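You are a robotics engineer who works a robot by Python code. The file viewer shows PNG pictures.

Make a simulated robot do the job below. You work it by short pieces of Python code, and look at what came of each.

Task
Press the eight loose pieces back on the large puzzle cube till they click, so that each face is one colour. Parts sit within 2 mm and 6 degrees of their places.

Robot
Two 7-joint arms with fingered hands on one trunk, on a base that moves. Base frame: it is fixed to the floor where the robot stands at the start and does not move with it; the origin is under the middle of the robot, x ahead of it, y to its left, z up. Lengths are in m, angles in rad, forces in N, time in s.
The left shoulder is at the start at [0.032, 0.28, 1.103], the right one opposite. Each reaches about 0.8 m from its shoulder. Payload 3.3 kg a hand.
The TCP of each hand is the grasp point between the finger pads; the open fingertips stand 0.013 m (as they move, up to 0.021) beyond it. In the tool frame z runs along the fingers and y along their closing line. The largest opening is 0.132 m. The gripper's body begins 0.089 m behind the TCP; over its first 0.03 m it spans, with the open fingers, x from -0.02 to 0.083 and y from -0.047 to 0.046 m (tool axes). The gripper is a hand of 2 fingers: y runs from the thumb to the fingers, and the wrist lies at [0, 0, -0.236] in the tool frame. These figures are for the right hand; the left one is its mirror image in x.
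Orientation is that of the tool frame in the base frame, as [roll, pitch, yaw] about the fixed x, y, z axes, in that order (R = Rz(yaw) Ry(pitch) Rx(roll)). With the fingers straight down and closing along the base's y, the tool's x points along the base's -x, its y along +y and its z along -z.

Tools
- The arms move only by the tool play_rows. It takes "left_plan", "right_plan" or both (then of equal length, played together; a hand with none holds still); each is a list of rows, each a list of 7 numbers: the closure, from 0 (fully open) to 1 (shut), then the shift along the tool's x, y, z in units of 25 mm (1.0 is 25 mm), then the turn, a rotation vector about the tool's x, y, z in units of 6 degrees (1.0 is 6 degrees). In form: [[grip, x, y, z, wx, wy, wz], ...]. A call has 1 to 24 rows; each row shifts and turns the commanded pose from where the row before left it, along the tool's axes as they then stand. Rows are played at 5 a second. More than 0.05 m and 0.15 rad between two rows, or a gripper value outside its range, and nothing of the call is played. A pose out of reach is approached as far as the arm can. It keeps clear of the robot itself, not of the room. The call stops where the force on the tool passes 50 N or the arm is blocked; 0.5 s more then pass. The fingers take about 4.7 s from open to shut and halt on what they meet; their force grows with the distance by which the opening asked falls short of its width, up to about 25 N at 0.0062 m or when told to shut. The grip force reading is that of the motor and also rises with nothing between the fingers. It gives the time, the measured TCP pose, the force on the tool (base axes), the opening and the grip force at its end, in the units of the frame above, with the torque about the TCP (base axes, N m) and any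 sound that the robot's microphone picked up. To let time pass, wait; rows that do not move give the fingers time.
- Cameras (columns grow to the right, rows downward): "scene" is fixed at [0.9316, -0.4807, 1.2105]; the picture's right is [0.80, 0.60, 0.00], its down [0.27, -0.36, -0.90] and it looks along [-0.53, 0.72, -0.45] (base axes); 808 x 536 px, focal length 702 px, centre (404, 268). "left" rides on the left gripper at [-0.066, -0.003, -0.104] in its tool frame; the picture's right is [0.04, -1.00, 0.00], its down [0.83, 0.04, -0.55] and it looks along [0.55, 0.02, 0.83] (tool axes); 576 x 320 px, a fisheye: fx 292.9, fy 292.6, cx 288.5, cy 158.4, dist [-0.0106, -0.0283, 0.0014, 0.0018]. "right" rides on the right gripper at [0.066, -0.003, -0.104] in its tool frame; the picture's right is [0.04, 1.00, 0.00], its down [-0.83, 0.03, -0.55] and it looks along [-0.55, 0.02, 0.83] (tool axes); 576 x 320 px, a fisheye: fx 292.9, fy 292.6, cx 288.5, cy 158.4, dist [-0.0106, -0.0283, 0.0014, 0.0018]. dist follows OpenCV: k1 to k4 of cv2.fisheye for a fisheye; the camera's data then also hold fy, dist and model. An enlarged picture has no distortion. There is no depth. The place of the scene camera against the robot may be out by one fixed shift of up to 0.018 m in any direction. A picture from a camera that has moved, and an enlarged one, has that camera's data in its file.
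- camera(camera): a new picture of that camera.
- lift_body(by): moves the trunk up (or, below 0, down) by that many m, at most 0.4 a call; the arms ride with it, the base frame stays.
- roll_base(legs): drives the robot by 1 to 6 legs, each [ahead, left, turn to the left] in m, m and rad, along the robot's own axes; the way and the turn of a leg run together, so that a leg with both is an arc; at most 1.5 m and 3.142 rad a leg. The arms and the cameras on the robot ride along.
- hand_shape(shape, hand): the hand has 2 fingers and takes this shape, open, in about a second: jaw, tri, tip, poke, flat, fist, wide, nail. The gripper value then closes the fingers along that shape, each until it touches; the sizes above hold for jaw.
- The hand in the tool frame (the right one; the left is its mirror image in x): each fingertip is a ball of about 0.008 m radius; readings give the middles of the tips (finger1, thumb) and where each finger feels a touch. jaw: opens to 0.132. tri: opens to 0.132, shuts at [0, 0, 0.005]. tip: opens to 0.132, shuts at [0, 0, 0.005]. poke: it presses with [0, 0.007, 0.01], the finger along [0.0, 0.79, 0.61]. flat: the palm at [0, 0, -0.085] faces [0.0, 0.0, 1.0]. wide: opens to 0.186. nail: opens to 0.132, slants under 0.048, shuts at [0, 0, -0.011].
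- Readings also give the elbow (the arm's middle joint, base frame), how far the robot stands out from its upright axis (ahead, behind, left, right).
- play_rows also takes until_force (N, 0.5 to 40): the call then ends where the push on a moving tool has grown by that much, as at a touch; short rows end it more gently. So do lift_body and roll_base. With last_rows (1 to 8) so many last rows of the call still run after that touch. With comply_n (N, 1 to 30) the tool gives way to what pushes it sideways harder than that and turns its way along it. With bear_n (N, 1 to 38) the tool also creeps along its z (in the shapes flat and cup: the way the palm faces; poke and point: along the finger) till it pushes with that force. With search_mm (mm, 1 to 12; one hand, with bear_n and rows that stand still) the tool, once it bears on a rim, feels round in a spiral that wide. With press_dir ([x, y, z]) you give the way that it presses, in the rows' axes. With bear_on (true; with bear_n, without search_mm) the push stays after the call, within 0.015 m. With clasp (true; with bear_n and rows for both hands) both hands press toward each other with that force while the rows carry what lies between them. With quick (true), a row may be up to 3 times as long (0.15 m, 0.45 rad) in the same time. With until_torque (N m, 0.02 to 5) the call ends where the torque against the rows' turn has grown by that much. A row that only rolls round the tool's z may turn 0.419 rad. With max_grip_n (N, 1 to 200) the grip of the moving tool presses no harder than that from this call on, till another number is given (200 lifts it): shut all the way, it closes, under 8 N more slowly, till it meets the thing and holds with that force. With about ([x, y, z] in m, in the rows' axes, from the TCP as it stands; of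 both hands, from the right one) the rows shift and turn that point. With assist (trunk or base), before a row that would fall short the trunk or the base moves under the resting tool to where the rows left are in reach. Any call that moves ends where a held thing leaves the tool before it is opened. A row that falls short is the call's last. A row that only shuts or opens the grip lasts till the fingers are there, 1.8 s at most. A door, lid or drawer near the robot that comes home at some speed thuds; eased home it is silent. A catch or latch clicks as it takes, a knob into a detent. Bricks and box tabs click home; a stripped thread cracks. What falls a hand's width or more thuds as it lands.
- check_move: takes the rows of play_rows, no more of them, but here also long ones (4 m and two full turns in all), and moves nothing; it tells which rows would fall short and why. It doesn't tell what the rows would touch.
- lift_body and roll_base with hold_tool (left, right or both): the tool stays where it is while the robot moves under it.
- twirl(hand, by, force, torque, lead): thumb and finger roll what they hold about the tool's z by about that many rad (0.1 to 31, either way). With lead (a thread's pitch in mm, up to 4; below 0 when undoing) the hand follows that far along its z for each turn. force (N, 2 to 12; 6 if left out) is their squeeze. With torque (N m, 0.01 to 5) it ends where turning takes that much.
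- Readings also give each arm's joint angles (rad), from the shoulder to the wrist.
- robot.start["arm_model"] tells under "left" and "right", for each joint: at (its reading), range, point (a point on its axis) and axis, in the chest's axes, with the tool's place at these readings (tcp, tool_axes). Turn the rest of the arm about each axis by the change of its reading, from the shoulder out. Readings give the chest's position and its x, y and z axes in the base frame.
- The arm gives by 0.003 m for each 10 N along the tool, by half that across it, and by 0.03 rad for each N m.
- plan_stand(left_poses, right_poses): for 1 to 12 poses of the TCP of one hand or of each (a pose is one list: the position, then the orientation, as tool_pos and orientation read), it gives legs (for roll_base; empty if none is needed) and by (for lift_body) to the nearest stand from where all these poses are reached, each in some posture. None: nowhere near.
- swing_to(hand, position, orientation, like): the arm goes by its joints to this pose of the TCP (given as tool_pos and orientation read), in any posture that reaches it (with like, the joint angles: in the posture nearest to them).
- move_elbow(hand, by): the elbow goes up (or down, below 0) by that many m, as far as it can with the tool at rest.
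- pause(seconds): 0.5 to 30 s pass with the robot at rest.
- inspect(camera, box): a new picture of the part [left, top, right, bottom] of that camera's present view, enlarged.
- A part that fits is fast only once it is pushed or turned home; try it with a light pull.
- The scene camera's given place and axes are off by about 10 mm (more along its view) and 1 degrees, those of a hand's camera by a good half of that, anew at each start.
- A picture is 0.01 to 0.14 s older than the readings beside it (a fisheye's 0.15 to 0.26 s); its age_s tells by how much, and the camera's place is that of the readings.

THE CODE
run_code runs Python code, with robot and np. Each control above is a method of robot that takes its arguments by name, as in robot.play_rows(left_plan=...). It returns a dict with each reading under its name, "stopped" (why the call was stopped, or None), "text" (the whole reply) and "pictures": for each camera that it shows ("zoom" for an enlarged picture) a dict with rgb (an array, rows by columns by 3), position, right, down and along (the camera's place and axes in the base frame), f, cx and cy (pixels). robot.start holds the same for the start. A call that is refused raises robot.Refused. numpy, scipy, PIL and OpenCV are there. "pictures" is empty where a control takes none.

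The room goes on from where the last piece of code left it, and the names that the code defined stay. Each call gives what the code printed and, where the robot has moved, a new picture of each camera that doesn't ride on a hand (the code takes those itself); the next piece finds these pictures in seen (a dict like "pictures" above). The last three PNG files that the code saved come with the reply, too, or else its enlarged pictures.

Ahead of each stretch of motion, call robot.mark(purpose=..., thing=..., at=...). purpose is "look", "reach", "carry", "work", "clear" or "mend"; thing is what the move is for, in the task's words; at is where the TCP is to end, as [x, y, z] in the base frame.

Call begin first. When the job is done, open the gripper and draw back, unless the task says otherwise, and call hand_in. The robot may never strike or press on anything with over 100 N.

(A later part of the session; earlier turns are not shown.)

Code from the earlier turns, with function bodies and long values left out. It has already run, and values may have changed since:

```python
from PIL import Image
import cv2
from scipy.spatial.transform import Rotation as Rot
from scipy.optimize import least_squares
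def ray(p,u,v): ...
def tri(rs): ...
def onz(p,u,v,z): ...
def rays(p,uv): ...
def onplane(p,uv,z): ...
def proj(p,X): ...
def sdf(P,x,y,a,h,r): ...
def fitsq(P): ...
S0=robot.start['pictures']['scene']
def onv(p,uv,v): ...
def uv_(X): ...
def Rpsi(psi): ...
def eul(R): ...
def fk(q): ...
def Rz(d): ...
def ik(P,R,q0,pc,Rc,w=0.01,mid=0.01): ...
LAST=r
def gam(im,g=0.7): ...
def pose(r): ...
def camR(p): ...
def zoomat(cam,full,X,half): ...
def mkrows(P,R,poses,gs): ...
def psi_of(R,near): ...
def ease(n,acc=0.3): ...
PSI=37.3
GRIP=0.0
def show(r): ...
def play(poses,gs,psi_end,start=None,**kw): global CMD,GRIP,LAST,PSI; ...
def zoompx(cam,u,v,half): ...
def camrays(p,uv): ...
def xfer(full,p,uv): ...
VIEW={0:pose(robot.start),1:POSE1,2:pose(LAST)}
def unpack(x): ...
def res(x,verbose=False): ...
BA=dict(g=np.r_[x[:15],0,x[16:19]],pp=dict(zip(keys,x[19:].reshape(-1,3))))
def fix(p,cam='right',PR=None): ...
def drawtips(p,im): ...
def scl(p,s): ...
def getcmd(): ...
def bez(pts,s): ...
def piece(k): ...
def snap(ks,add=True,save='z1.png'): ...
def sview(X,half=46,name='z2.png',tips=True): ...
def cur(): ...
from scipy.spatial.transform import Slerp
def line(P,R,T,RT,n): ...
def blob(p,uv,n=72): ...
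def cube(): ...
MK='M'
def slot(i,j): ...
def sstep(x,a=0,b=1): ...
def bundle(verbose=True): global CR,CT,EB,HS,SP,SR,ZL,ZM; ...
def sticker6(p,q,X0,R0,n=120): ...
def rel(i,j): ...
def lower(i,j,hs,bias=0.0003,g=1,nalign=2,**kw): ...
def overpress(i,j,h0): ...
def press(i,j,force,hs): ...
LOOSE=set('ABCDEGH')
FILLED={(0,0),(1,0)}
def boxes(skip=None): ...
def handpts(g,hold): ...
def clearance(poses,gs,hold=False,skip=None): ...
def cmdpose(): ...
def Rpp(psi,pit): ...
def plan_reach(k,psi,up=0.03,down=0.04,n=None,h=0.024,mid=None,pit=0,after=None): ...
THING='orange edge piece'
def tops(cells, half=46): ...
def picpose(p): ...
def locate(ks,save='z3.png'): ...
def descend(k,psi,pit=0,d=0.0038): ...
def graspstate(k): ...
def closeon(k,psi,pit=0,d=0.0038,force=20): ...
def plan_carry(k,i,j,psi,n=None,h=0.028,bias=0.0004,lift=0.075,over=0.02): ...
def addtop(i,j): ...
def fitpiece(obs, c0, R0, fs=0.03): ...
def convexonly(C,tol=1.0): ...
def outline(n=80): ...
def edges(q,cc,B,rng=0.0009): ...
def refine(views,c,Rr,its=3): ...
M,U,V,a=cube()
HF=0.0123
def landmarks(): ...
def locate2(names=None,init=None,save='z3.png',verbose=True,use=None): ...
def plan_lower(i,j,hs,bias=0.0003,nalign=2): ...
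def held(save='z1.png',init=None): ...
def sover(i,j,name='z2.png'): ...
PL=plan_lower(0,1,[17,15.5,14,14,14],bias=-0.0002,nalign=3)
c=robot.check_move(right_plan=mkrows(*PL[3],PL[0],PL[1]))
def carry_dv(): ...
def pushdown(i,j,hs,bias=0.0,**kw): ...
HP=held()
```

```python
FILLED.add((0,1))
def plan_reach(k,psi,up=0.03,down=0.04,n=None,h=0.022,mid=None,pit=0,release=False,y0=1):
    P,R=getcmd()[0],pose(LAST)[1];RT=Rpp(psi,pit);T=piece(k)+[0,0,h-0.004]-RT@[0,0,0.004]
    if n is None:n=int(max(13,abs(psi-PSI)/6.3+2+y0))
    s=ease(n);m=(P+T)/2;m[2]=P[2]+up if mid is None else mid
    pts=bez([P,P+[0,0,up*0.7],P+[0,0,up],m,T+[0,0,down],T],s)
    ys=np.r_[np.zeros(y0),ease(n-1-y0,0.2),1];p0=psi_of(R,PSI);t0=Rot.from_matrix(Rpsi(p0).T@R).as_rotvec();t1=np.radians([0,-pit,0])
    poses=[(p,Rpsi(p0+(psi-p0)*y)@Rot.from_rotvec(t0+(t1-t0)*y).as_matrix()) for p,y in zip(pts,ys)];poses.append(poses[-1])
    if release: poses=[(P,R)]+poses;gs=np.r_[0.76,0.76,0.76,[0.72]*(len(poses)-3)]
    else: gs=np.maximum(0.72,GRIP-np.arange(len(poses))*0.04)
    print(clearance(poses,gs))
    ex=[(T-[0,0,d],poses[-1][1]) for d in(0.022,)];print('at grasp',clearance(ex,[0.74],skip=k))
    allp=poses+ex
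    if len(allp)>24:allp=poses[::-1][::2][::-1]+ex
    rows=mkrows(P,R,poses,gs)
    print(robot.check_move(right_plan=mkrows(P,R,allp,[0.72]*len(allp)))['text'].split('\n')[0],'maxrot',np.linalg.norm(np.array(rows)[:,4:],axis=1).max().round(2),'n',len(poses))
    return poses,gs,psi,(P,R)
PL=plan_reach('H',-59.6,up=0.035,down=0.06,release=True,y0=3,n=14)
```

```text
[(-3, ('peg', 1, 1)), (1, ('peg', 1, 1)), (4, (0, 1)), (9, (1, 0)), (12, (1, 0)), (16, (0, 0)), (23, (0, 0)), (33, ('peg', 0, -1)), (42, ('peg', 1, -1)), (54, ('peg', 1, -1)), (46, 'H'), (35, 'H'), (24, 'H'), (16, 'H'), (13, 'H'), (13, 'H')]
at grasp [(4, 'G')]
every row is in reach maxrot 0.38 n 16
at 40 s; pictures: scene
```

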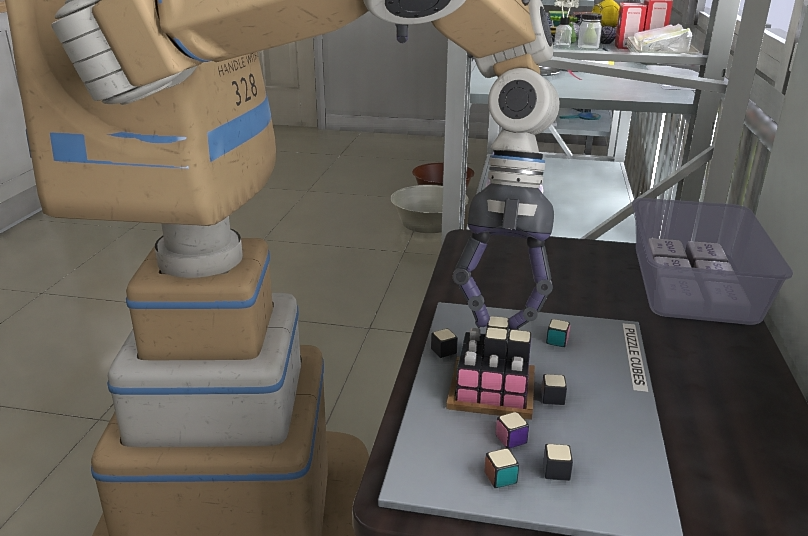

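```python
THING='teal edge piece'
robot.mark(purpose='reach',thing=THING,at=piece('H').round(4).tolist())
r=play(*PL);print(CMD[0])
locate('HGED');graspstate('H')
def cubefit():
    M,U,V,a=cube();u,v=proj(fix(S0,'scene'),M-[0,0,0.02])[0];p=zoompx('scene',u,v,46);q=fix(p,'scene')
    x0=BA['pp'][MK].copy();ob=[]
    for nm,c,B in landmarks():
        if isinstance(nm,tuple) or nm.startswith('pi'):
            C=edges(q,c,B,0.0012)
            if len(C)>30:ob.append((nm,rays(q,C)))
    def f(x,split=False):
        BA['pp'][MK]=x;Ls={nm:(c,B) for nm,c,B in landmarks()};out=[]
        for nm,D in ob:
            c,B=Ls[nm];L=((c-SP)@B[:,2])/(D@B[:,2]);out.append((sdf((SP+D*L[:,None]-c)@B,0,0,0,HS,0.305*HS)-0.4*L/q['f'])*1e3*(1 if isinstance(nm,tuple) or split else 0.5))
        return out if split else np.concatenate(out)
    s=least_squares(f,x0,x_scale=[1e-3,1e-3,.02],loss='soft_l1',f_scale=0.1);o=f(s.x,True)
    print('cube shift',((s.x-x0)*[1e3,1e3,57.3]).round(2),[(nm,len(e),float(np.median(np.abs(e)).round(2))) for (nm,_),e in zip(ob,o)])
    Image.fromarray(gam(p['rgb'],0.8)).save('z2.png')
tops(sorted(FILLED));cubefit();tops(sorted(FILLED))
```

```text
t 44.6 stopped None P [0.7672 0.0085 0.779 ] psi -59.97 tilt [-0.0099  0.    ] F [-0.2, 0.0, -0.1] w 0.0349 gf 0.0 tips [[0.0, 0.0265, 0.0053], [0.0002, -0.027, 0.0058]] q [1.908, 0.791, -2.246, 1.216, -1.187, 0.349, 2.121]
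   | right joints allow a turn about the tool's z of: [1.047, -5.236]
[0.76715525 0.01063476 0.78066766]
H d [-0.66  1.45] yaw 30.38 h 10.39 e 0.02 True
G d [-5.48  0.03] yaw 16.6 h 16.9 e 4.58 False
E out; D out; dv [ 0.38 -0.96  1.22  0.21 -0.   -0.21] rms 0.1
piece top in tool [ 2.78  1.36 21.56]
(0, 0) du 0.38 dv 0.27 (or dz 0.17) yaw -0.07 h 10.61 e 0.09
(0, 1) du 0.43 dv 0.36 (or dz 0.21) yaw 0.36 h 10.56 e 0.08
(1, 0) du -4.14 dv 0.38 (or dz 0.23) yaw 48.53 h 8.99 e 1.83
cube shift [ 0.2   0.49 -0.11] [((0, 0), 80, 0.04), ((0, 1), 80, 0.04), ((1, 0), 42, 0.06), ('pi-1', 80, 0.07), ('pi0', 66, 0.1)]
(0, 0) du -0.01 dv -0.10 (or dz -0.06) yaw -0.18 h 10.61 e 0.08
(0, 1) du 0.01 dv -0.00 (or dz -0.00) yaw 0.42 h 10.56 e 0.07
(1, 0) du -4.64 dv 0.05 (or dz 0.03) yaw 47.88 h 8.98 e 1.83
at 45 s; pictures: scene, z3.png, z2.png
```

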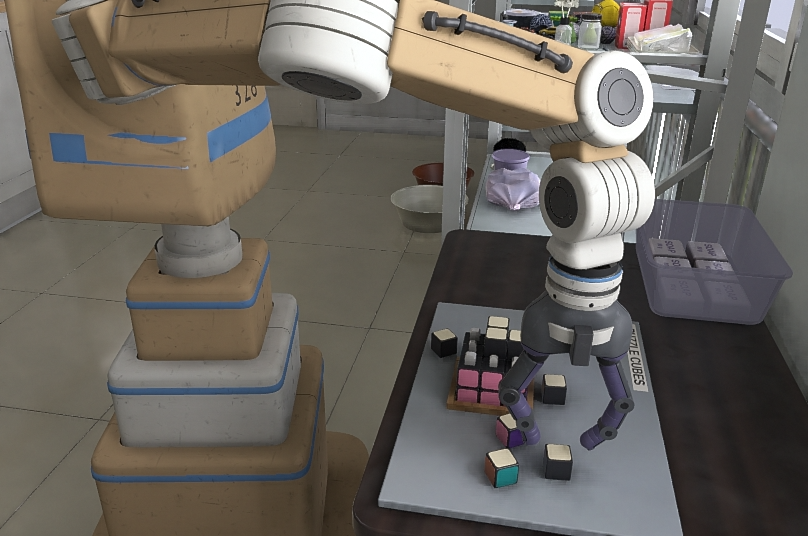

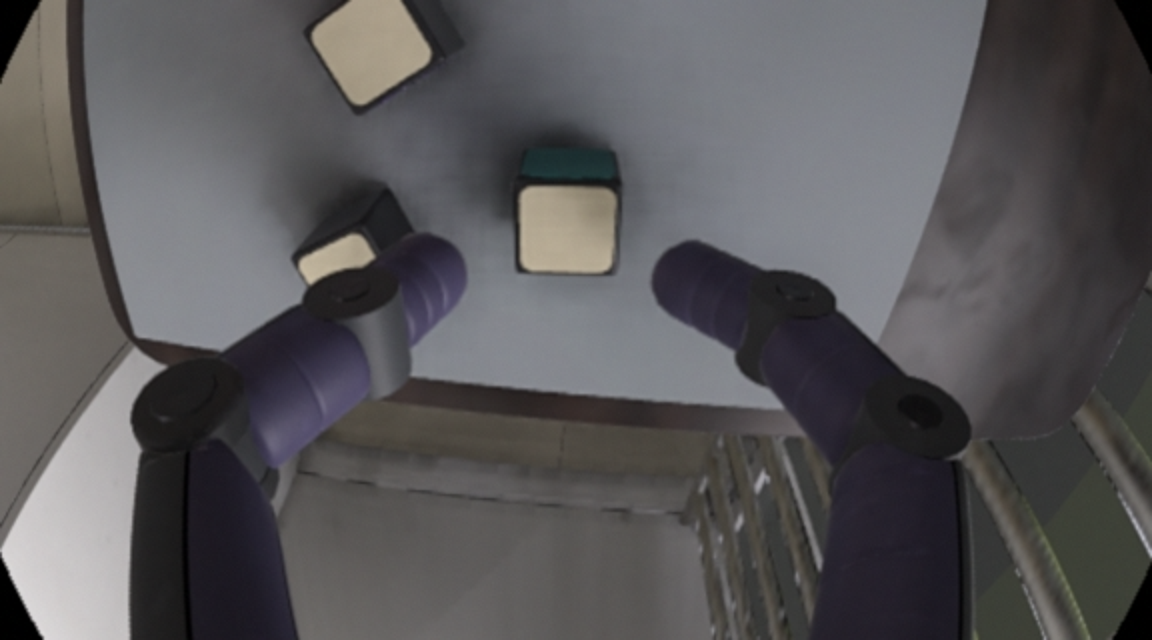

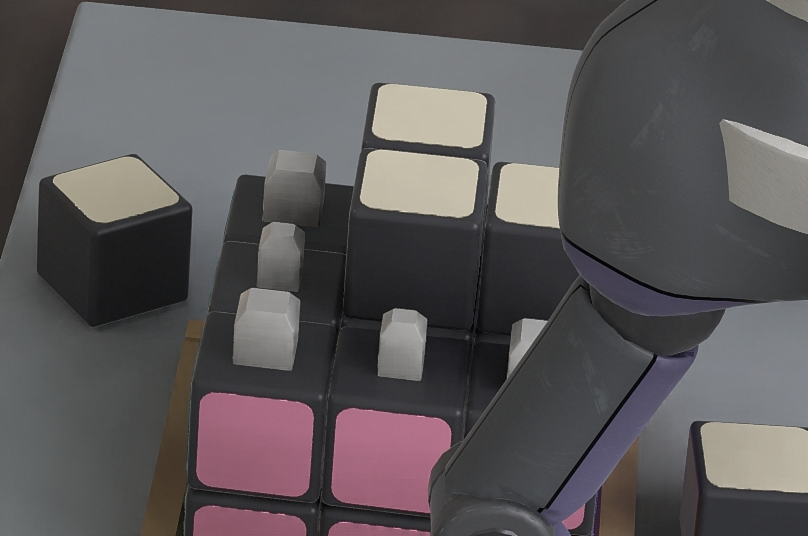

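```python
def grasp(k,psi,ztop=0.0012,force=12):
    P,R=cur();RT=Rpsi(psi);want=np.array([0,0,ztop]);T=piece(k)-RT@want
    poses=line(P,R,T,RT,4);poses.append(poses[-1])
    play(poses,[0.72,0.73,0.75,0.76,0.76],psi,start=(P,R))
    if not locate([k],save=None):locate2([k],init=CMD,save=None)
    graspstate(k);P,R=cur();e=R.T@(piece(k)-P)-want
    if abs(e[2])>0.0009 or abs(e[0])>0.002 or abs(e[1])>0.0015:
        T=P+R@e;play([(T,R)]*3,[0.76,1,1],psi,start=(P,R),max_grip_n=force)
    else: play([(P,R)]*2,[1,1],psi,start=(P,R),max_grip_n=force)
grasp('H',-59.65);HP=held();_=sview(piece('H'),tips=False)
PL=plan_carry('H',-1,0,25,h=0.031,lift=0.085,over=0.02,n=17)
```

```text
t 45.7 stopped None P [0.7661 0.012  0.7588] psi -59.56 tilt [-0.     -0.0012] F [-0.7, -0.5, -1.0] w 0.0312 gf 0.1 tips [[0.0004, 0.0239, 0.0046], [0.0, -0.0258, 0.0051]] q [1.855, 0.789, -2.234, 1.222, -1.143, 0.311, 2.136]
   | right joints allow a turn about the tool's z of: [1.047, -5.236]
H d [-2.02  3.07] yaw 30.31 h 10.31 e 0.02 True
dv [ 1.5  -2.16  1.8   0.28 -0.01  0.11] rms 0.16
piece top in tool [0.91 0.02 1.94]
t 47.0 stopped None P [0.766  0.0119 0.7588] psi -59.56 tilt [ 0.0019 -0.0001] F [0.2, 0.5, 0.6] w 0.0199 gf 12.0 tips [[-0.0007, 0.0182, 0.0051], [0.0, -0.017, 0.0045]] q [1.855, 0.789, -2.234, 1.223, -1.143, 0.311, 2.136]
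   | right_mean force: [0.14, -0.16, -0.02]
   | right_touch: [[-0.0004, 0.0131, 0.0045], [0.0008, -0.0107, 0.0046]]
   | right joints allow a turn about the tool's z of: [1.047, -5.236]
held top mm [-0.03  1.04  0.38] rot deg [1.33 0.05 0.19] e 0.01 80
[(11, 'G'), (15, 'G'), (20, 'G'), (24, 'E'), (28, 'E'), (36, 'E'), (46, 'E'), (40, ('peg', 1, -1)), (32, ('peg', 1, -1)), (29, ('peg', 1, -1)), (24, (0, 0)), (20, (0, 0)), (19, (0, 0)), (17, (0, 0)), (13, (0, 0)), (9, (0, 0)), (6, (0, 0)), (6, (0, 0))]
every row is in reach maxrot 1.06 n 17
at 47 s; pictures: scene, z1.png, z2.png
```

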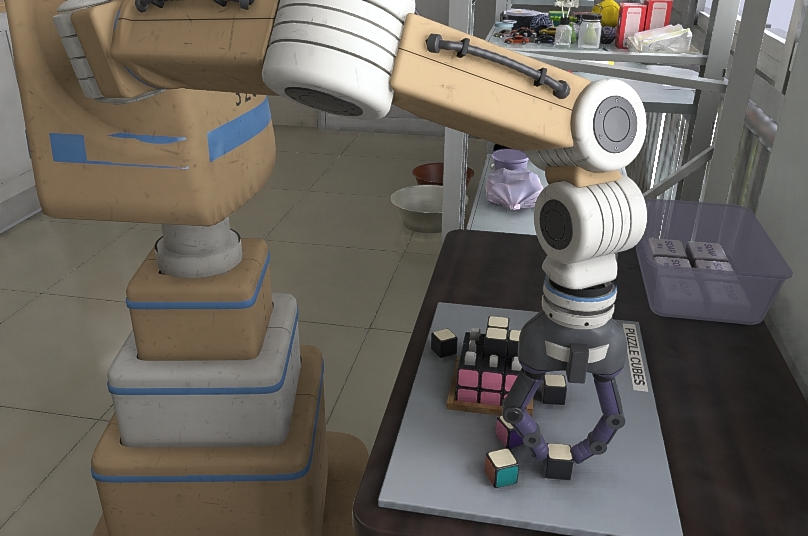

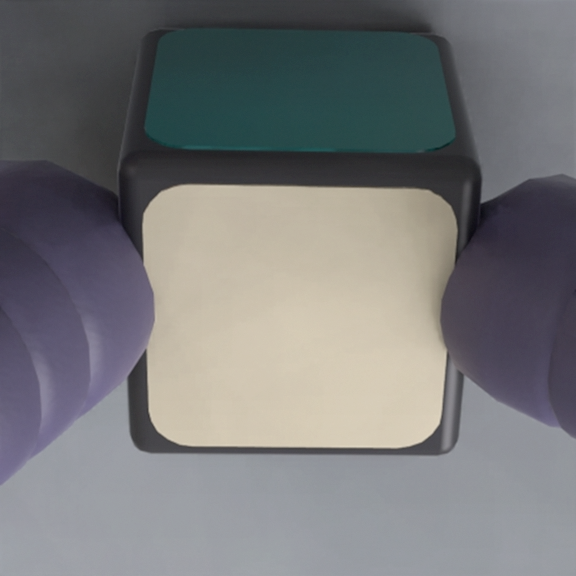

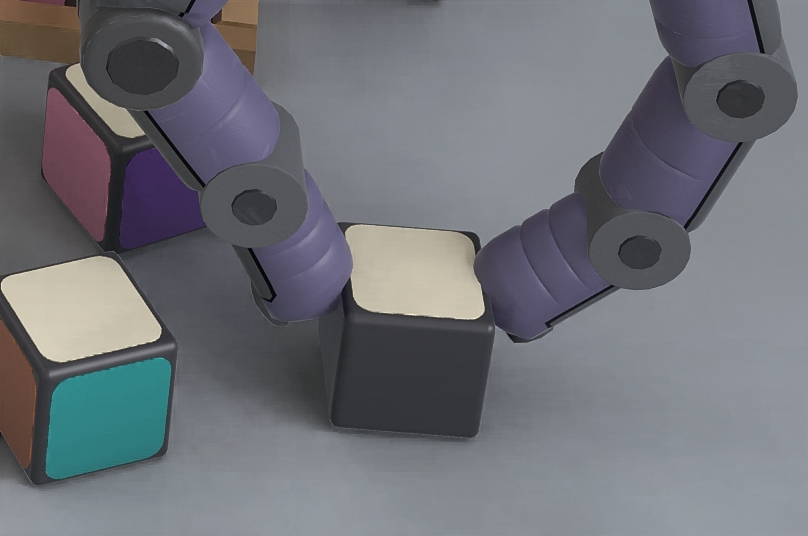

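```python
LOOSE.discard('H')
robot.mark(purpose='carry',thing=THING,at=(slot(-1,0)+[0,0,0.001]).round(4).tolist())
r=play(*PL);print(CMD[0])
locate(sorted(LOOSE),save=None);locate2();HP=held();rel(-1,0);sover(-1,0)
```

```text
t 50.9 stopped None P [0.6297 0.0788 0.8393] psi 24.9 tilt [-0.0059  0.0222] F [-0.8, 0.3, 0.9] w 0.0199 gf 12.2 tips [[-0.0007, 0.0182, 0.0051], [0.0, -0.017, 0.0045]] q [2.178, 0.771, -2.208, 1.946, -1.189, 0.271, 1.319]
   | right_touch: [[0.0005, 0.0126, 0.0054], [0.0, -0.0114, 0.0046]]
   | right joints allow a turn about the tool's z of: [1.745, -4.363]
[0.62874876 0.07941622 0.84001132]
A d [-0.25  1.14] yaw 62.76 h 10.56 e 0.02 True
B d [  4.14 -10.73] yaw 79.57 h 26.41 e 6.52 False
D d [-0.7   5.99] yaw 24.14 h 14.78 e 0.03 False
E d [-1.79 -4.21] yaw 27.71 h 8.33 e 1.76 False
G d [ 0.99 -0.19] yaw 53.52 h 10.57 e 0.02 True
dv [ 0.18 -0.63 -1.35  0.97 -0.06  0.73] rms 0.09
dv [ 0.46 -0.29 -1.45 -2.12  2.22  0.31] [('A', 80, 0.08), ('E', 40, 0.11), ('G', 80, 0.06), ((0, 1), 30, 0.1), ((1, 0), 80, 0.06), ('te-1', 80, 0.05), ('te0', 80, 0.04), ('te1', 58, 0.05)]
held top mm [-0.03  1.06  0.46] rot deg [1.03 0.01 0.16] e 0.011 80
top-slot [ 0.5  -1.39 28.75] bottom [ 0.53 -1.3   3.75] yaw 0.14
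at 51 s; pictures: scene, z3.png, z1.png, z2.png
```

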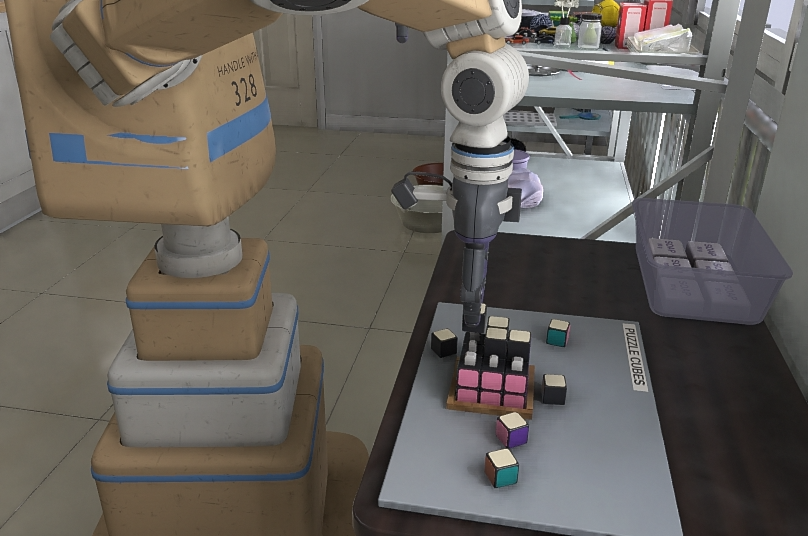

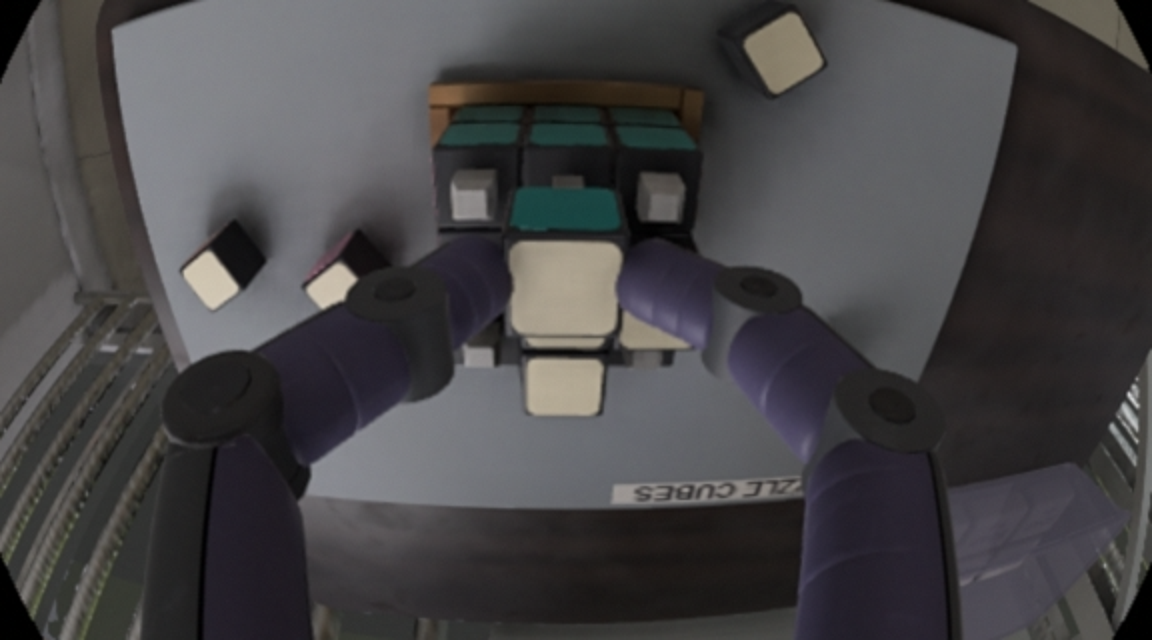

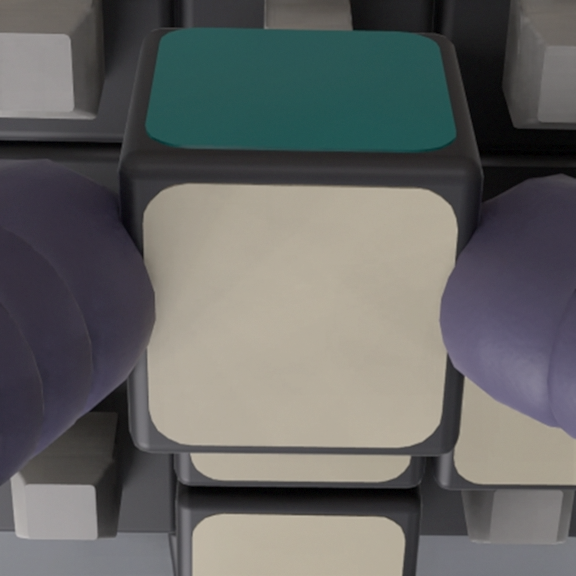

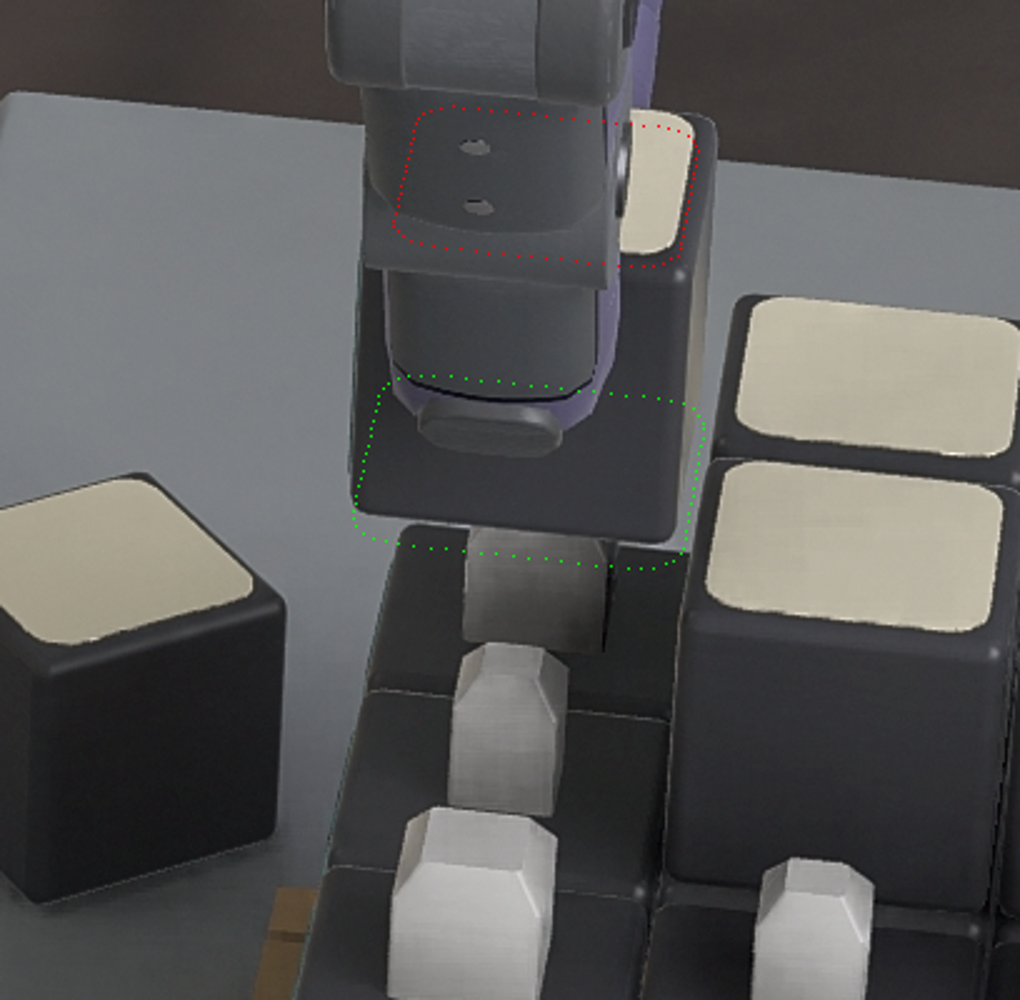

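```python
def offs(i,j):
    top,Rp=rel(i,j);M,U,V,a=cube();b=top+Rp[:,2]*0.025-slot(i,j);return np.array([b@U,b@V])
PL=plan_lower(-1,0,[26.5,22,17.5,15,15],bias=0.0003,nalign=1)
play(*PL);locate2(init=CMD,save=None);HP=held(None,init=HP);o=offs(-1,0);sover(-1,0,'z1.png')
if np.abs(o).max()<0.0016:
    robot.mark(purpose='work',thing=THING,at=(slot(-1,0)+[0,0,0.001]).round(4).tolist())
    r=pushdown(-1,0,[13,10,7,4,2,0.5,-1,-2.5,-4,-5.5,-7],bias=-0.0001,until_force=14)
    locate2(init=carry_dv());HP=held(None);rel(-1,0);sover(-1,0)
```

```text
t 51.9 stopped None P [0.6286 0.0801 0.8262] psi 24.79 tilt [-0.0058  0.0222] F [-1.3, 0.2, 0.2] w 0.0199 gf 12.2 tips [[-0.0007, 0.0182, 0.0051], [0.0, -0.017, 0.0045]] q [2.14, 0.77, -2.211, 1.943, -1.168, 0.237, 1.321]
   | right_touch: [[0.0008, 0.0138, 0.0052], [0.0002, -0.0105, 0.0049]]
   | right joints allow a turn about the tool's z of: [1.745, -4.363]
dv [ 0.04 -1.32 -0.75 -2.69  2.96 -0.29] [('A', 80, 0.1), ('E', 33, 0.07), ('G', 80, 0.04), ((0, 0), 47, 0.04), ((0, 1), 48, 0.04), ((1, 0), 80, 0.06), ('te-1', 80, 0.04), ('te0', 80, 0.05), ('te1', 59, 0.08)]
held top mm [-0.04  1.06  0.48] rot deg [ 1.02 -0.    0.17] e 0.011 80
top-slot [-0.76 -0.51 16.33] bottom [-0.75 -0.42 -8.67] yaw -0.02
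t 54.9 stopped stopped in row 11 (right hand): the force on the tool changed by as much as was asked; the commanded pose now lies on the row's line, as far along as the tool got P [0.6275 0.0793 0.8077] psi 24.79 tilt [-0.0058  0.0222] F [-1.4, -0.6, 3.4] w 0.0208 gf 12.2 tips [[-0.0007, 0.0182, 0.0051], [0.0, -0.017, 0.0045]] q [2.087, 0.768, -2.215, 1.929, -1.141, 0.195, 1.314]
   | right_touch: [[-0.0007, 0.0127, 0.0047], [0.0003, -0.0108, 0.0039]]
   | right joints allow a turn about the tool's z of: [1.745, -4.363]
   | heard: snap
   | stopped in row 11 (right hand): the force on the tool changed by as much as was asked; the commanded pose now lies on the row's line, as far along as the tool got
dv [ 2.23  0.5  -0.07  1.27  2.66  4.69] [('A', 80, 0.18), ('G', 80, 0.39), ((0, 0), 80, 0.05), ((0, 1), 68, 0.09), ((1, 0), 80, 0.05), ('te-1', 80, 0.04), ('te0', 80, 0.03), ('te1', 72, 0.06)]
held top mm [ 0.11  1.09 -0.43] rot deg [1.37 0.01 0.19] e 0.01 80
top-slot [ 0.5  -0.03 -0.57] bottom [  0.55  -0.01 -25.57] yaw 0.25
at 55 s; pictures: scene, z1.png, z3.png, z2.png
```

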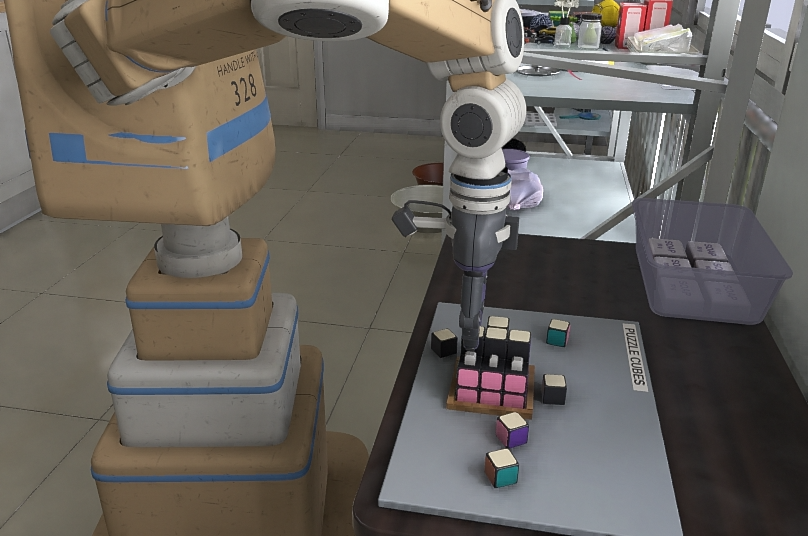

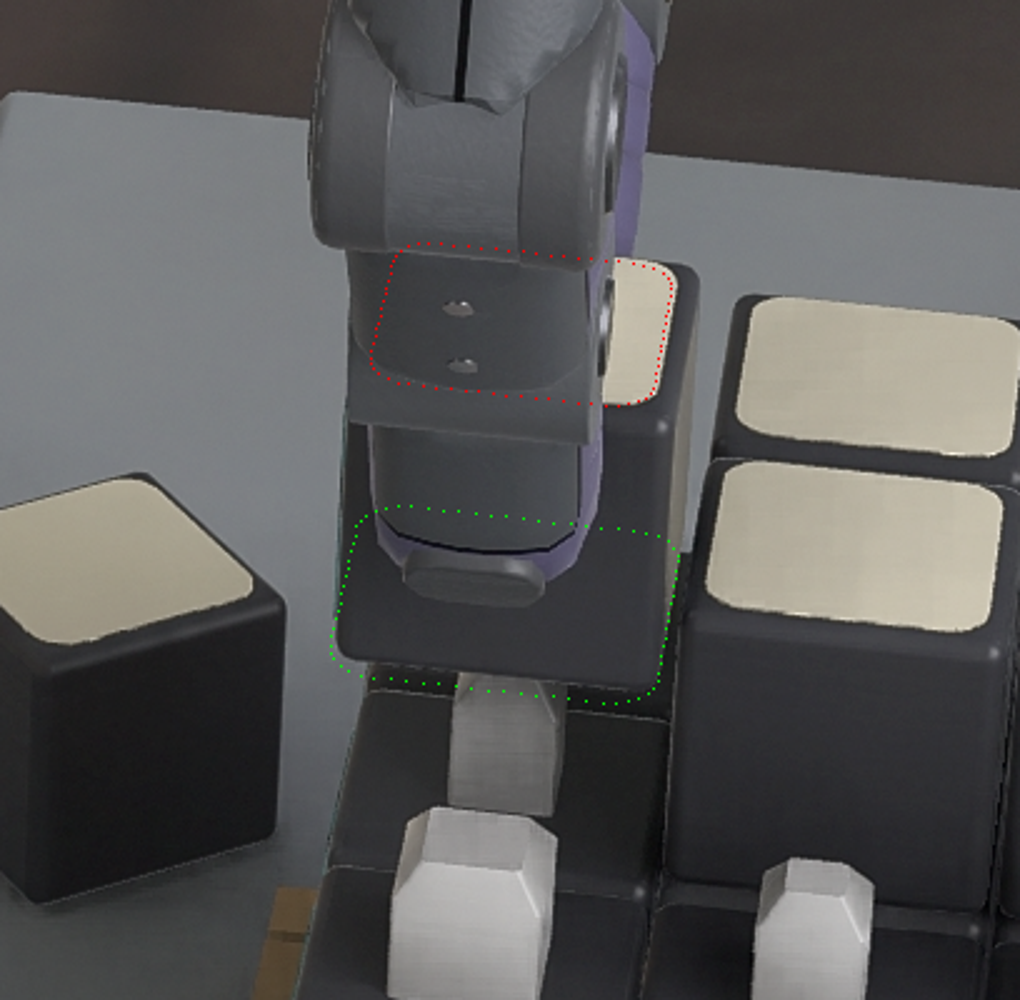

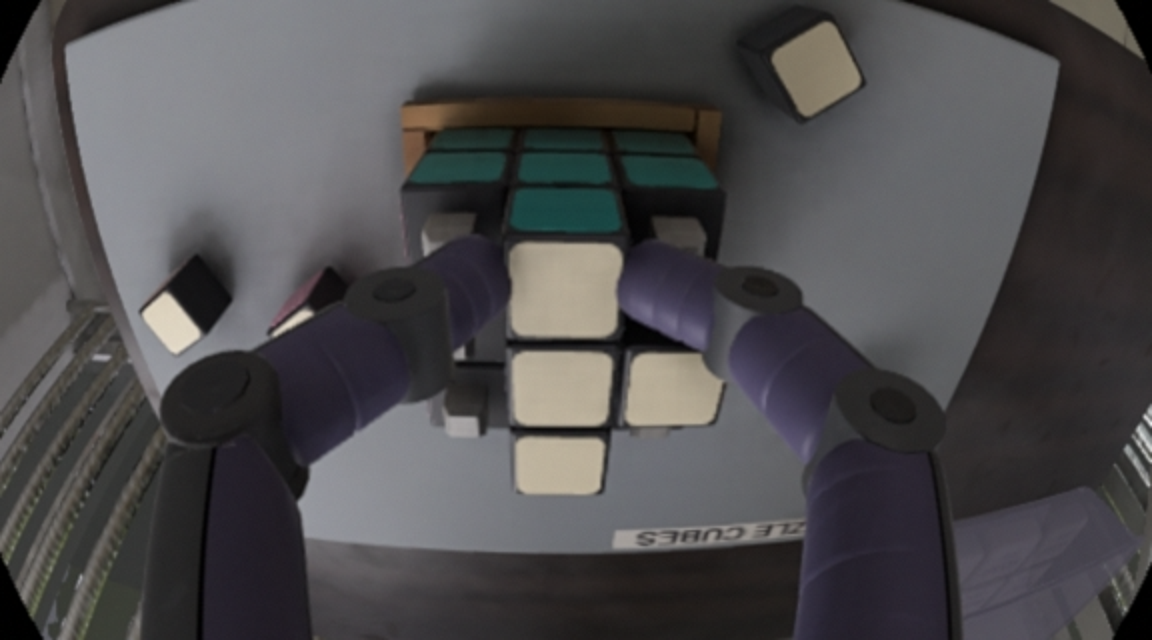

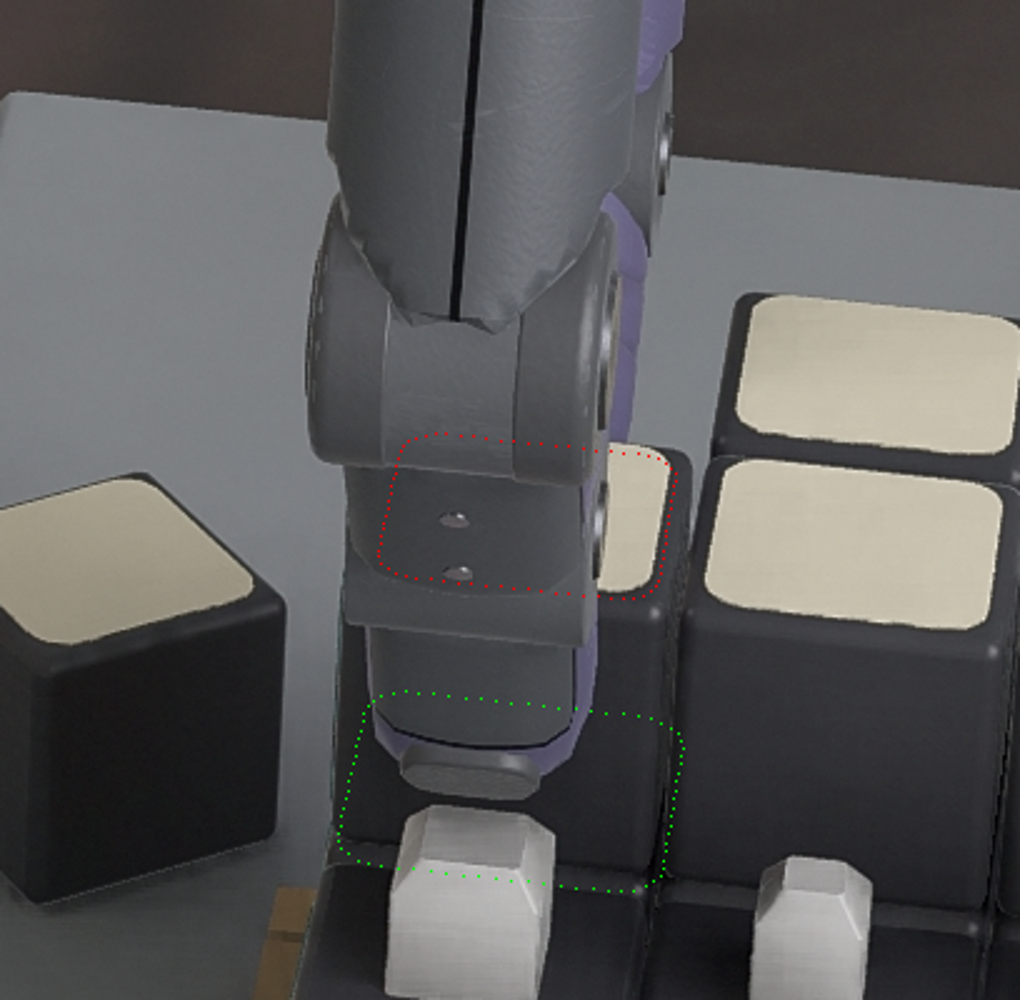

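```python
FILLED.add((-1,0))
PL=plan_reach('D',30.0,up=0.04,down=0.075,release=True,y0=3,n=13)
```

```text
[(-3, ('peg', -1, -1)), (0, ('peg', -1, -1)), (3, (-1, 0)), (11, (0, 1)), (18, (0, 1)), (21, (0, 1)), (22, (0, 1)), (20, (1, 0)), (15, (1, 0)), (15, (1, 0)), (19, (1, 0)), (18, 'body'), (16, 'D'), (13, 'D'), (13, 'D')]
at grasp [(11, 'tray')]
every row is in reach maxrot 0.12 n 15
at 55 s; pictures: scene
```

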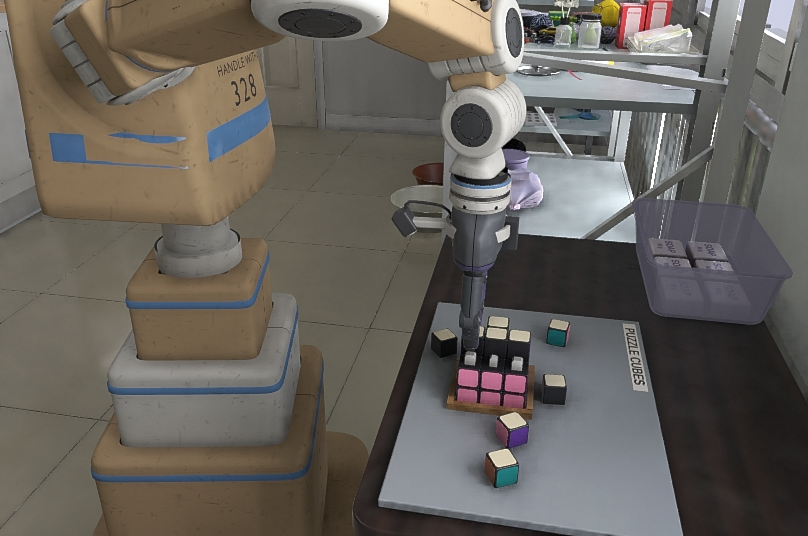

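```python
THING='pink edge piece'
robot.mark(purpose='reach',thing=THING,at=piece('D').round(4).tolist())
r=play(*PL);print(CMD[0])
cubefit();tops(sorted(FILLED))
def topkeys(): return [addtop(*c) for c in sorted(FILLED)]
locate(['D']+topkeys());graspstate('D');locate2();graspstate('D')
```

```text
t 59.6 stopped None P [0.714  0.1153 0.7806] psi 29.94 tilt [-0.0031 -0.0106] F [-0.2, 0.4, 1.0] w 0.0381 gf 0.1 tips [[-0.0001, 0.0277, 0.0053], [0.0007, -0.0268, 0.0043]] q [1.887, 0.564, -2.182, 1.325, -1.169, 0.318, 0.885]
   | right joints allow a turn about the tool's z of: [2.269, -4.014]
[0.7144992  0.11588106 0.78066766]
cube shift [-0.13  0.19 -0.1 ] [((-1, 0), 80, 0.05), ((0, 0), 80, 0.05), ((0, 1), 80, 0.06), ((1, 0), 80, 0.05), ('pi-1', 80, 0.08), ('pi0', 80, 0.09), ('pi1', 78, 0.09)]
(-1, 0) du -0.02 dv -0.03 (or dz -0.02) yaw 0.05 h 10.58 e 0.08
(0, 0) du -0.01 dv -0.14 (or dz -0.08) yaw -0.10 h 10.64 e 0.09
(0, 1) du 0.03 dv -0.03 (or dz -0.02) yaw 0.27 h 10.56 e 0.08
(1, 0) du 0.01 dv 0.02 (or dz 0.01) yaw -0.38 h 10.59 e 0.08
D d [-0.91 -0.35] yaw 29.97 h 10.5 e 0.01 True
M-10 out; M00 out; M01 out; M10 d [-0.74 -0.43] yaw 24.1 h 10.56 e 0.01 True
dv [ 0.9   0.44 -0.2  -1.32 -3.85 -0.45] rms 0.15
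piece top in tool [ 0.16  0.56 21.73]
dv [ 0.92  0.48 -0.26  2.66 -2.83 -1.72] [('B', 80, 0.03), ('D', 80, 0.09), ('E', 80, 0.02), ('G', 80, 0.1), ((1, 0), 80, 0.04)]
piece top in tool [ 0.22  0.44 21.67]
at 60 s; pictures: scene, z2.png, z3.png
```

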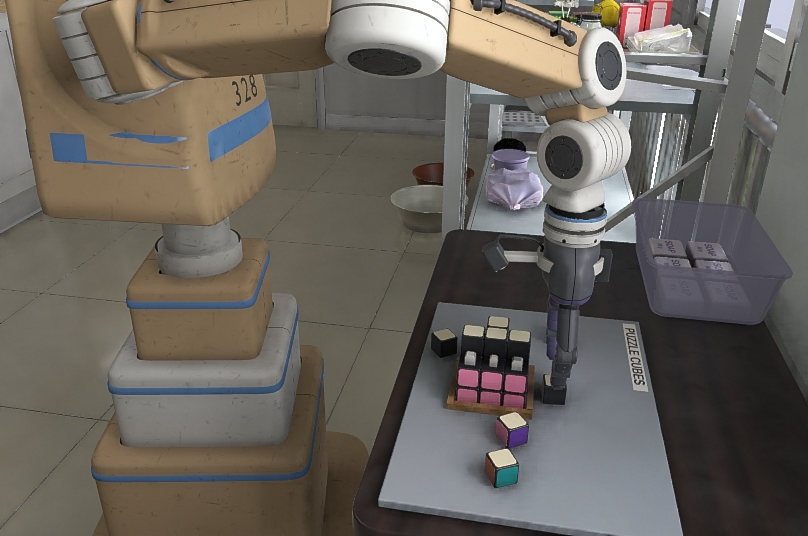

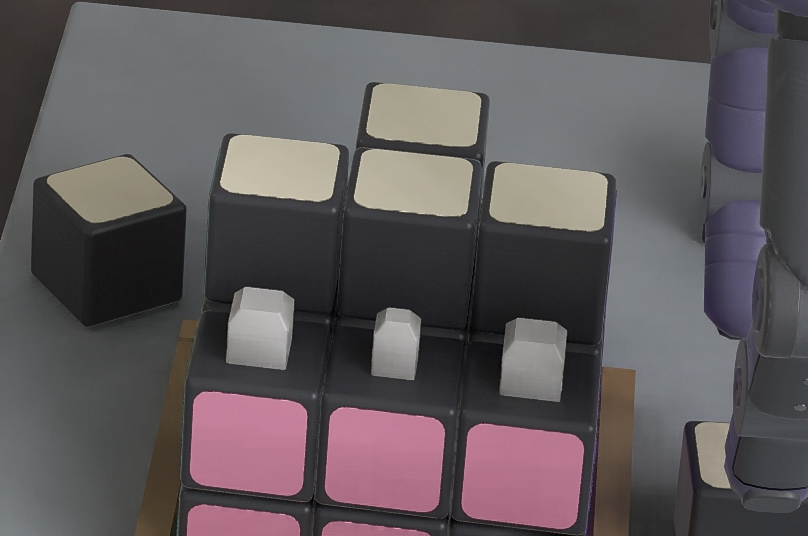

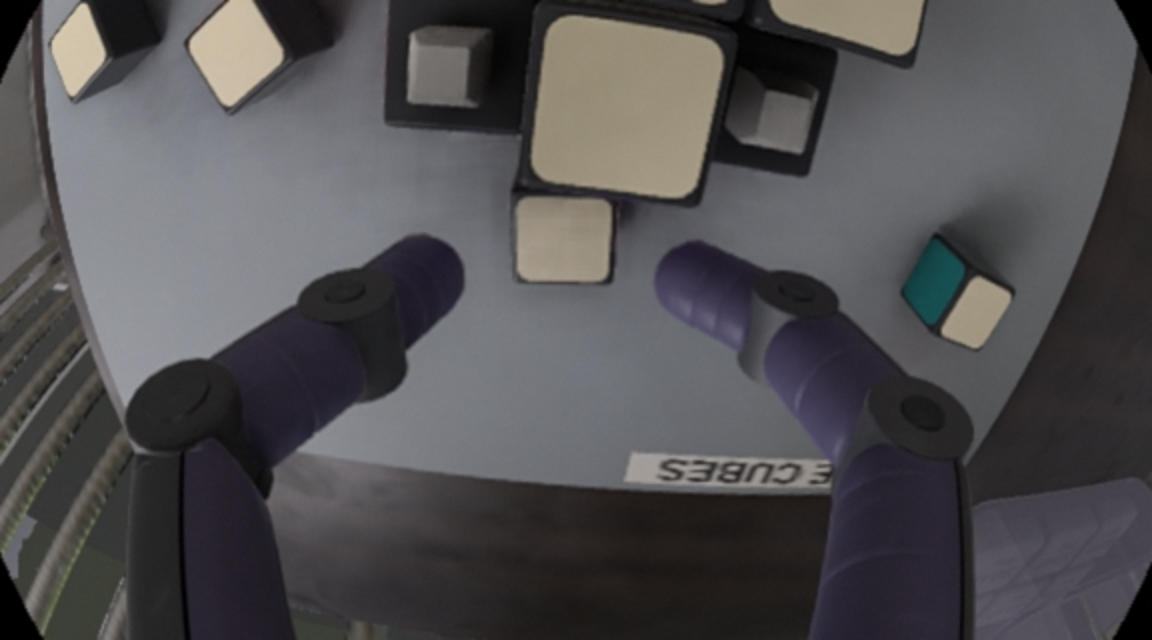

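```python
def grasp(k,psi,ztop=0.002,force=12):
    P,R=cur();RT=Rpsi(psi);want=np.array([0,0.0003,ztop]);T=piece(k)-RT@want
    poses=line(P,R,T,RT,4);poses+=[poses[-1]]*2
    play(poses,[0.72,0.73,0.75,0.76,0.76,0.76],psi,start=(P,R))
    locate2(init=CMD,save=None)
    graspstate(k);P,R=cur();e=R.T@(piece(k)-P)-want
    if abs(e[2])>0.0009 or abs(e[0])>0.002 or abs(e[1])>0.0015:
        T=P+R@e;play([(T,R)]*3,[0.76,1,1],psi,start=(P,R),max_grip_n=force)
    else: play([(P,R)]*2,[1,1],psi,start=(P,R),max_grip_n=force)
grasp('D',29.97)
HP=held(init=(np.array([0,0.0008,0.0012]),np.eye(3)))
```

```text
t 61.0 stopped None P [0.7147 0.1167 0.7594] psi 29.89 tilt [-0.0014  0.0045] F [-0.5, 0.9, 0.0] w 0.0303 gf 0.0 tips [[-0.0005, 0.024, 0.0049], [0.0006, -0.0233, 0.0056]] q [1.834, 0.567, -2.178, 1.307, -1.126, 0.291, 0.88]
   | right_mean force: [0.14, 0.27, -0.16]
   | right joints allow a turn about the tool's z of: [2.269, -4.014]
dv [ 0.31  0.13 -0.26 -0.13 -1.67 -0.29] [('B', 80, 0.03), ('D', 47, 0.1), ('E', 80, 0.02), ('G', 80, 0.09), ((1, 0), 80, 0.04)]
piece top in tool [ 0.92 -0.57  0.47]
t 62.3 stopped None P [0.714  0.1153 0.7613] psi 29.89 tilt [-0.0014  0.0045] F [-0.6, 0.3, 0.2] w 0.0194 gf 12.1 tips [[0.0001, 0.0179, 0.0053], [-0.0003, -0.0167, 0.0047]] q [1.84, 0.572, -2.178, 1.311, -1.129, 0.291, 0.878]
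   | right_mean force: [0.15, -0.17, -0.03]
   | right_touch: [[-0.0007, 0.0125, 0.0063], [0.0, -0.0103, 0.0067]]
   | right joints allow a turn about the tool's z of: [2.269, -4.014]
held top mm [3.13 0.48 0.88] rot deg [-15.23 -26.96  -6.5 ] e 0.025 43
at 62 s; pictures: scene, z1.png
```

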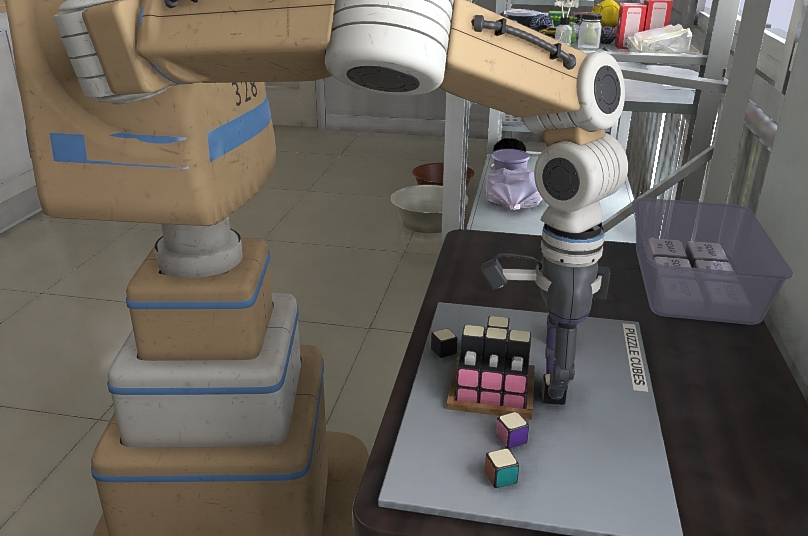

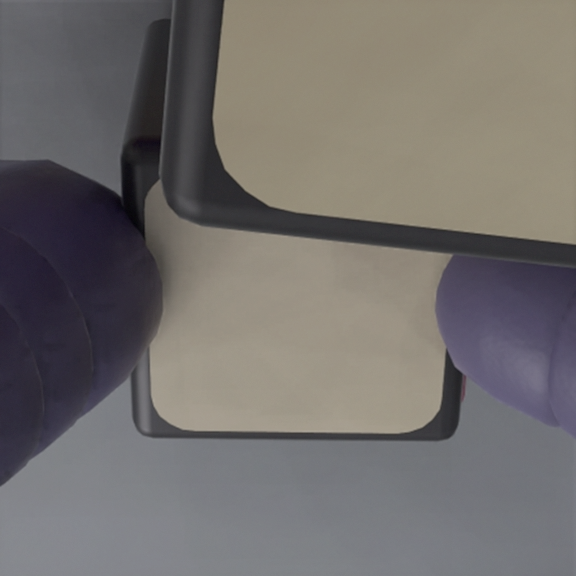

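```python
HP=(np.array([0.0003,0.001,0.0019]),np.eye(3));LOOSE.discard('D')
robot.mark(purpose='carry',thing=THING,at=(slot(0,-1)+[0,0,0.012]).round(4).tolist())
P,R=cur();n=7;s=ease(n);p0=psi_of(R,PSI)
poses=[(P+np.array([0,0,0.09])*a_-0.008*V*a_**3,Rz(14*a_**4)@R) for a_ in s];print(clearance(poses,[1]*n,True))
play(poses,[1]*n,p0+14,start=(P,R))
HP=held()
PL=plan_carry('D',0,-1,205,h=0.031,lift=0.008,over=0.015,n=23)
```

```text
[(6, 'tray'), (9, 'tray'), (15, 'body'), (15, (1, 0)), (14, (1, 0)), (17, (1, 0)), (20, (1, 0))]
t 64.2 stopped None P [0.7179 0.1055 0.8532] psi 44.09 tilt [-0.0004  0.0004] F [0.1, 1.0, 0.3] w 0.0194 gf 12.6 tips [[0.0001, 0.0179, 0.0053], [-0.0003, -0.0167, 0.0047]] q [2.061, 0.592, -2.185, 1.36, -1.29, 0.421, 0.597]
   | right_touch: [[0.0003, 0.0135, 0.0062], [0.0005, -0.0108, 0.0066]]
   | right joints allow a turn about the tool's z of: [2.443, -3.665]
held top mm [0.42 1.   1.82] rot deg [ 0.12 -0.23 -0.01] e 0.011 74
[(21, (1, 0)), (21, (1, 0)), (21, (1, 0)), (21, (1, 0)), (21, (1, 0)), (21, (1, 0)), (21, (1, 0)), (21, (1, 0)), (21, (1, 0)), (21, (1, 0)), (21, (1, 0)), (20, (1, 0)), (20, (1, 0)), (19, (1, 0)), (18, (1, 0)), (17, (0, 0)), (16, (0, 0)), (14, (0, 0)), (12, (0, 0)), (10, (0, 0)), (8, (0, 0)), (7, (0, 0)), (6, (0, 0)), (6, (0, 0))]
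every row is in reach maxrot 1.29 n 23
at 64 s; pictures: scene, z1.png
```

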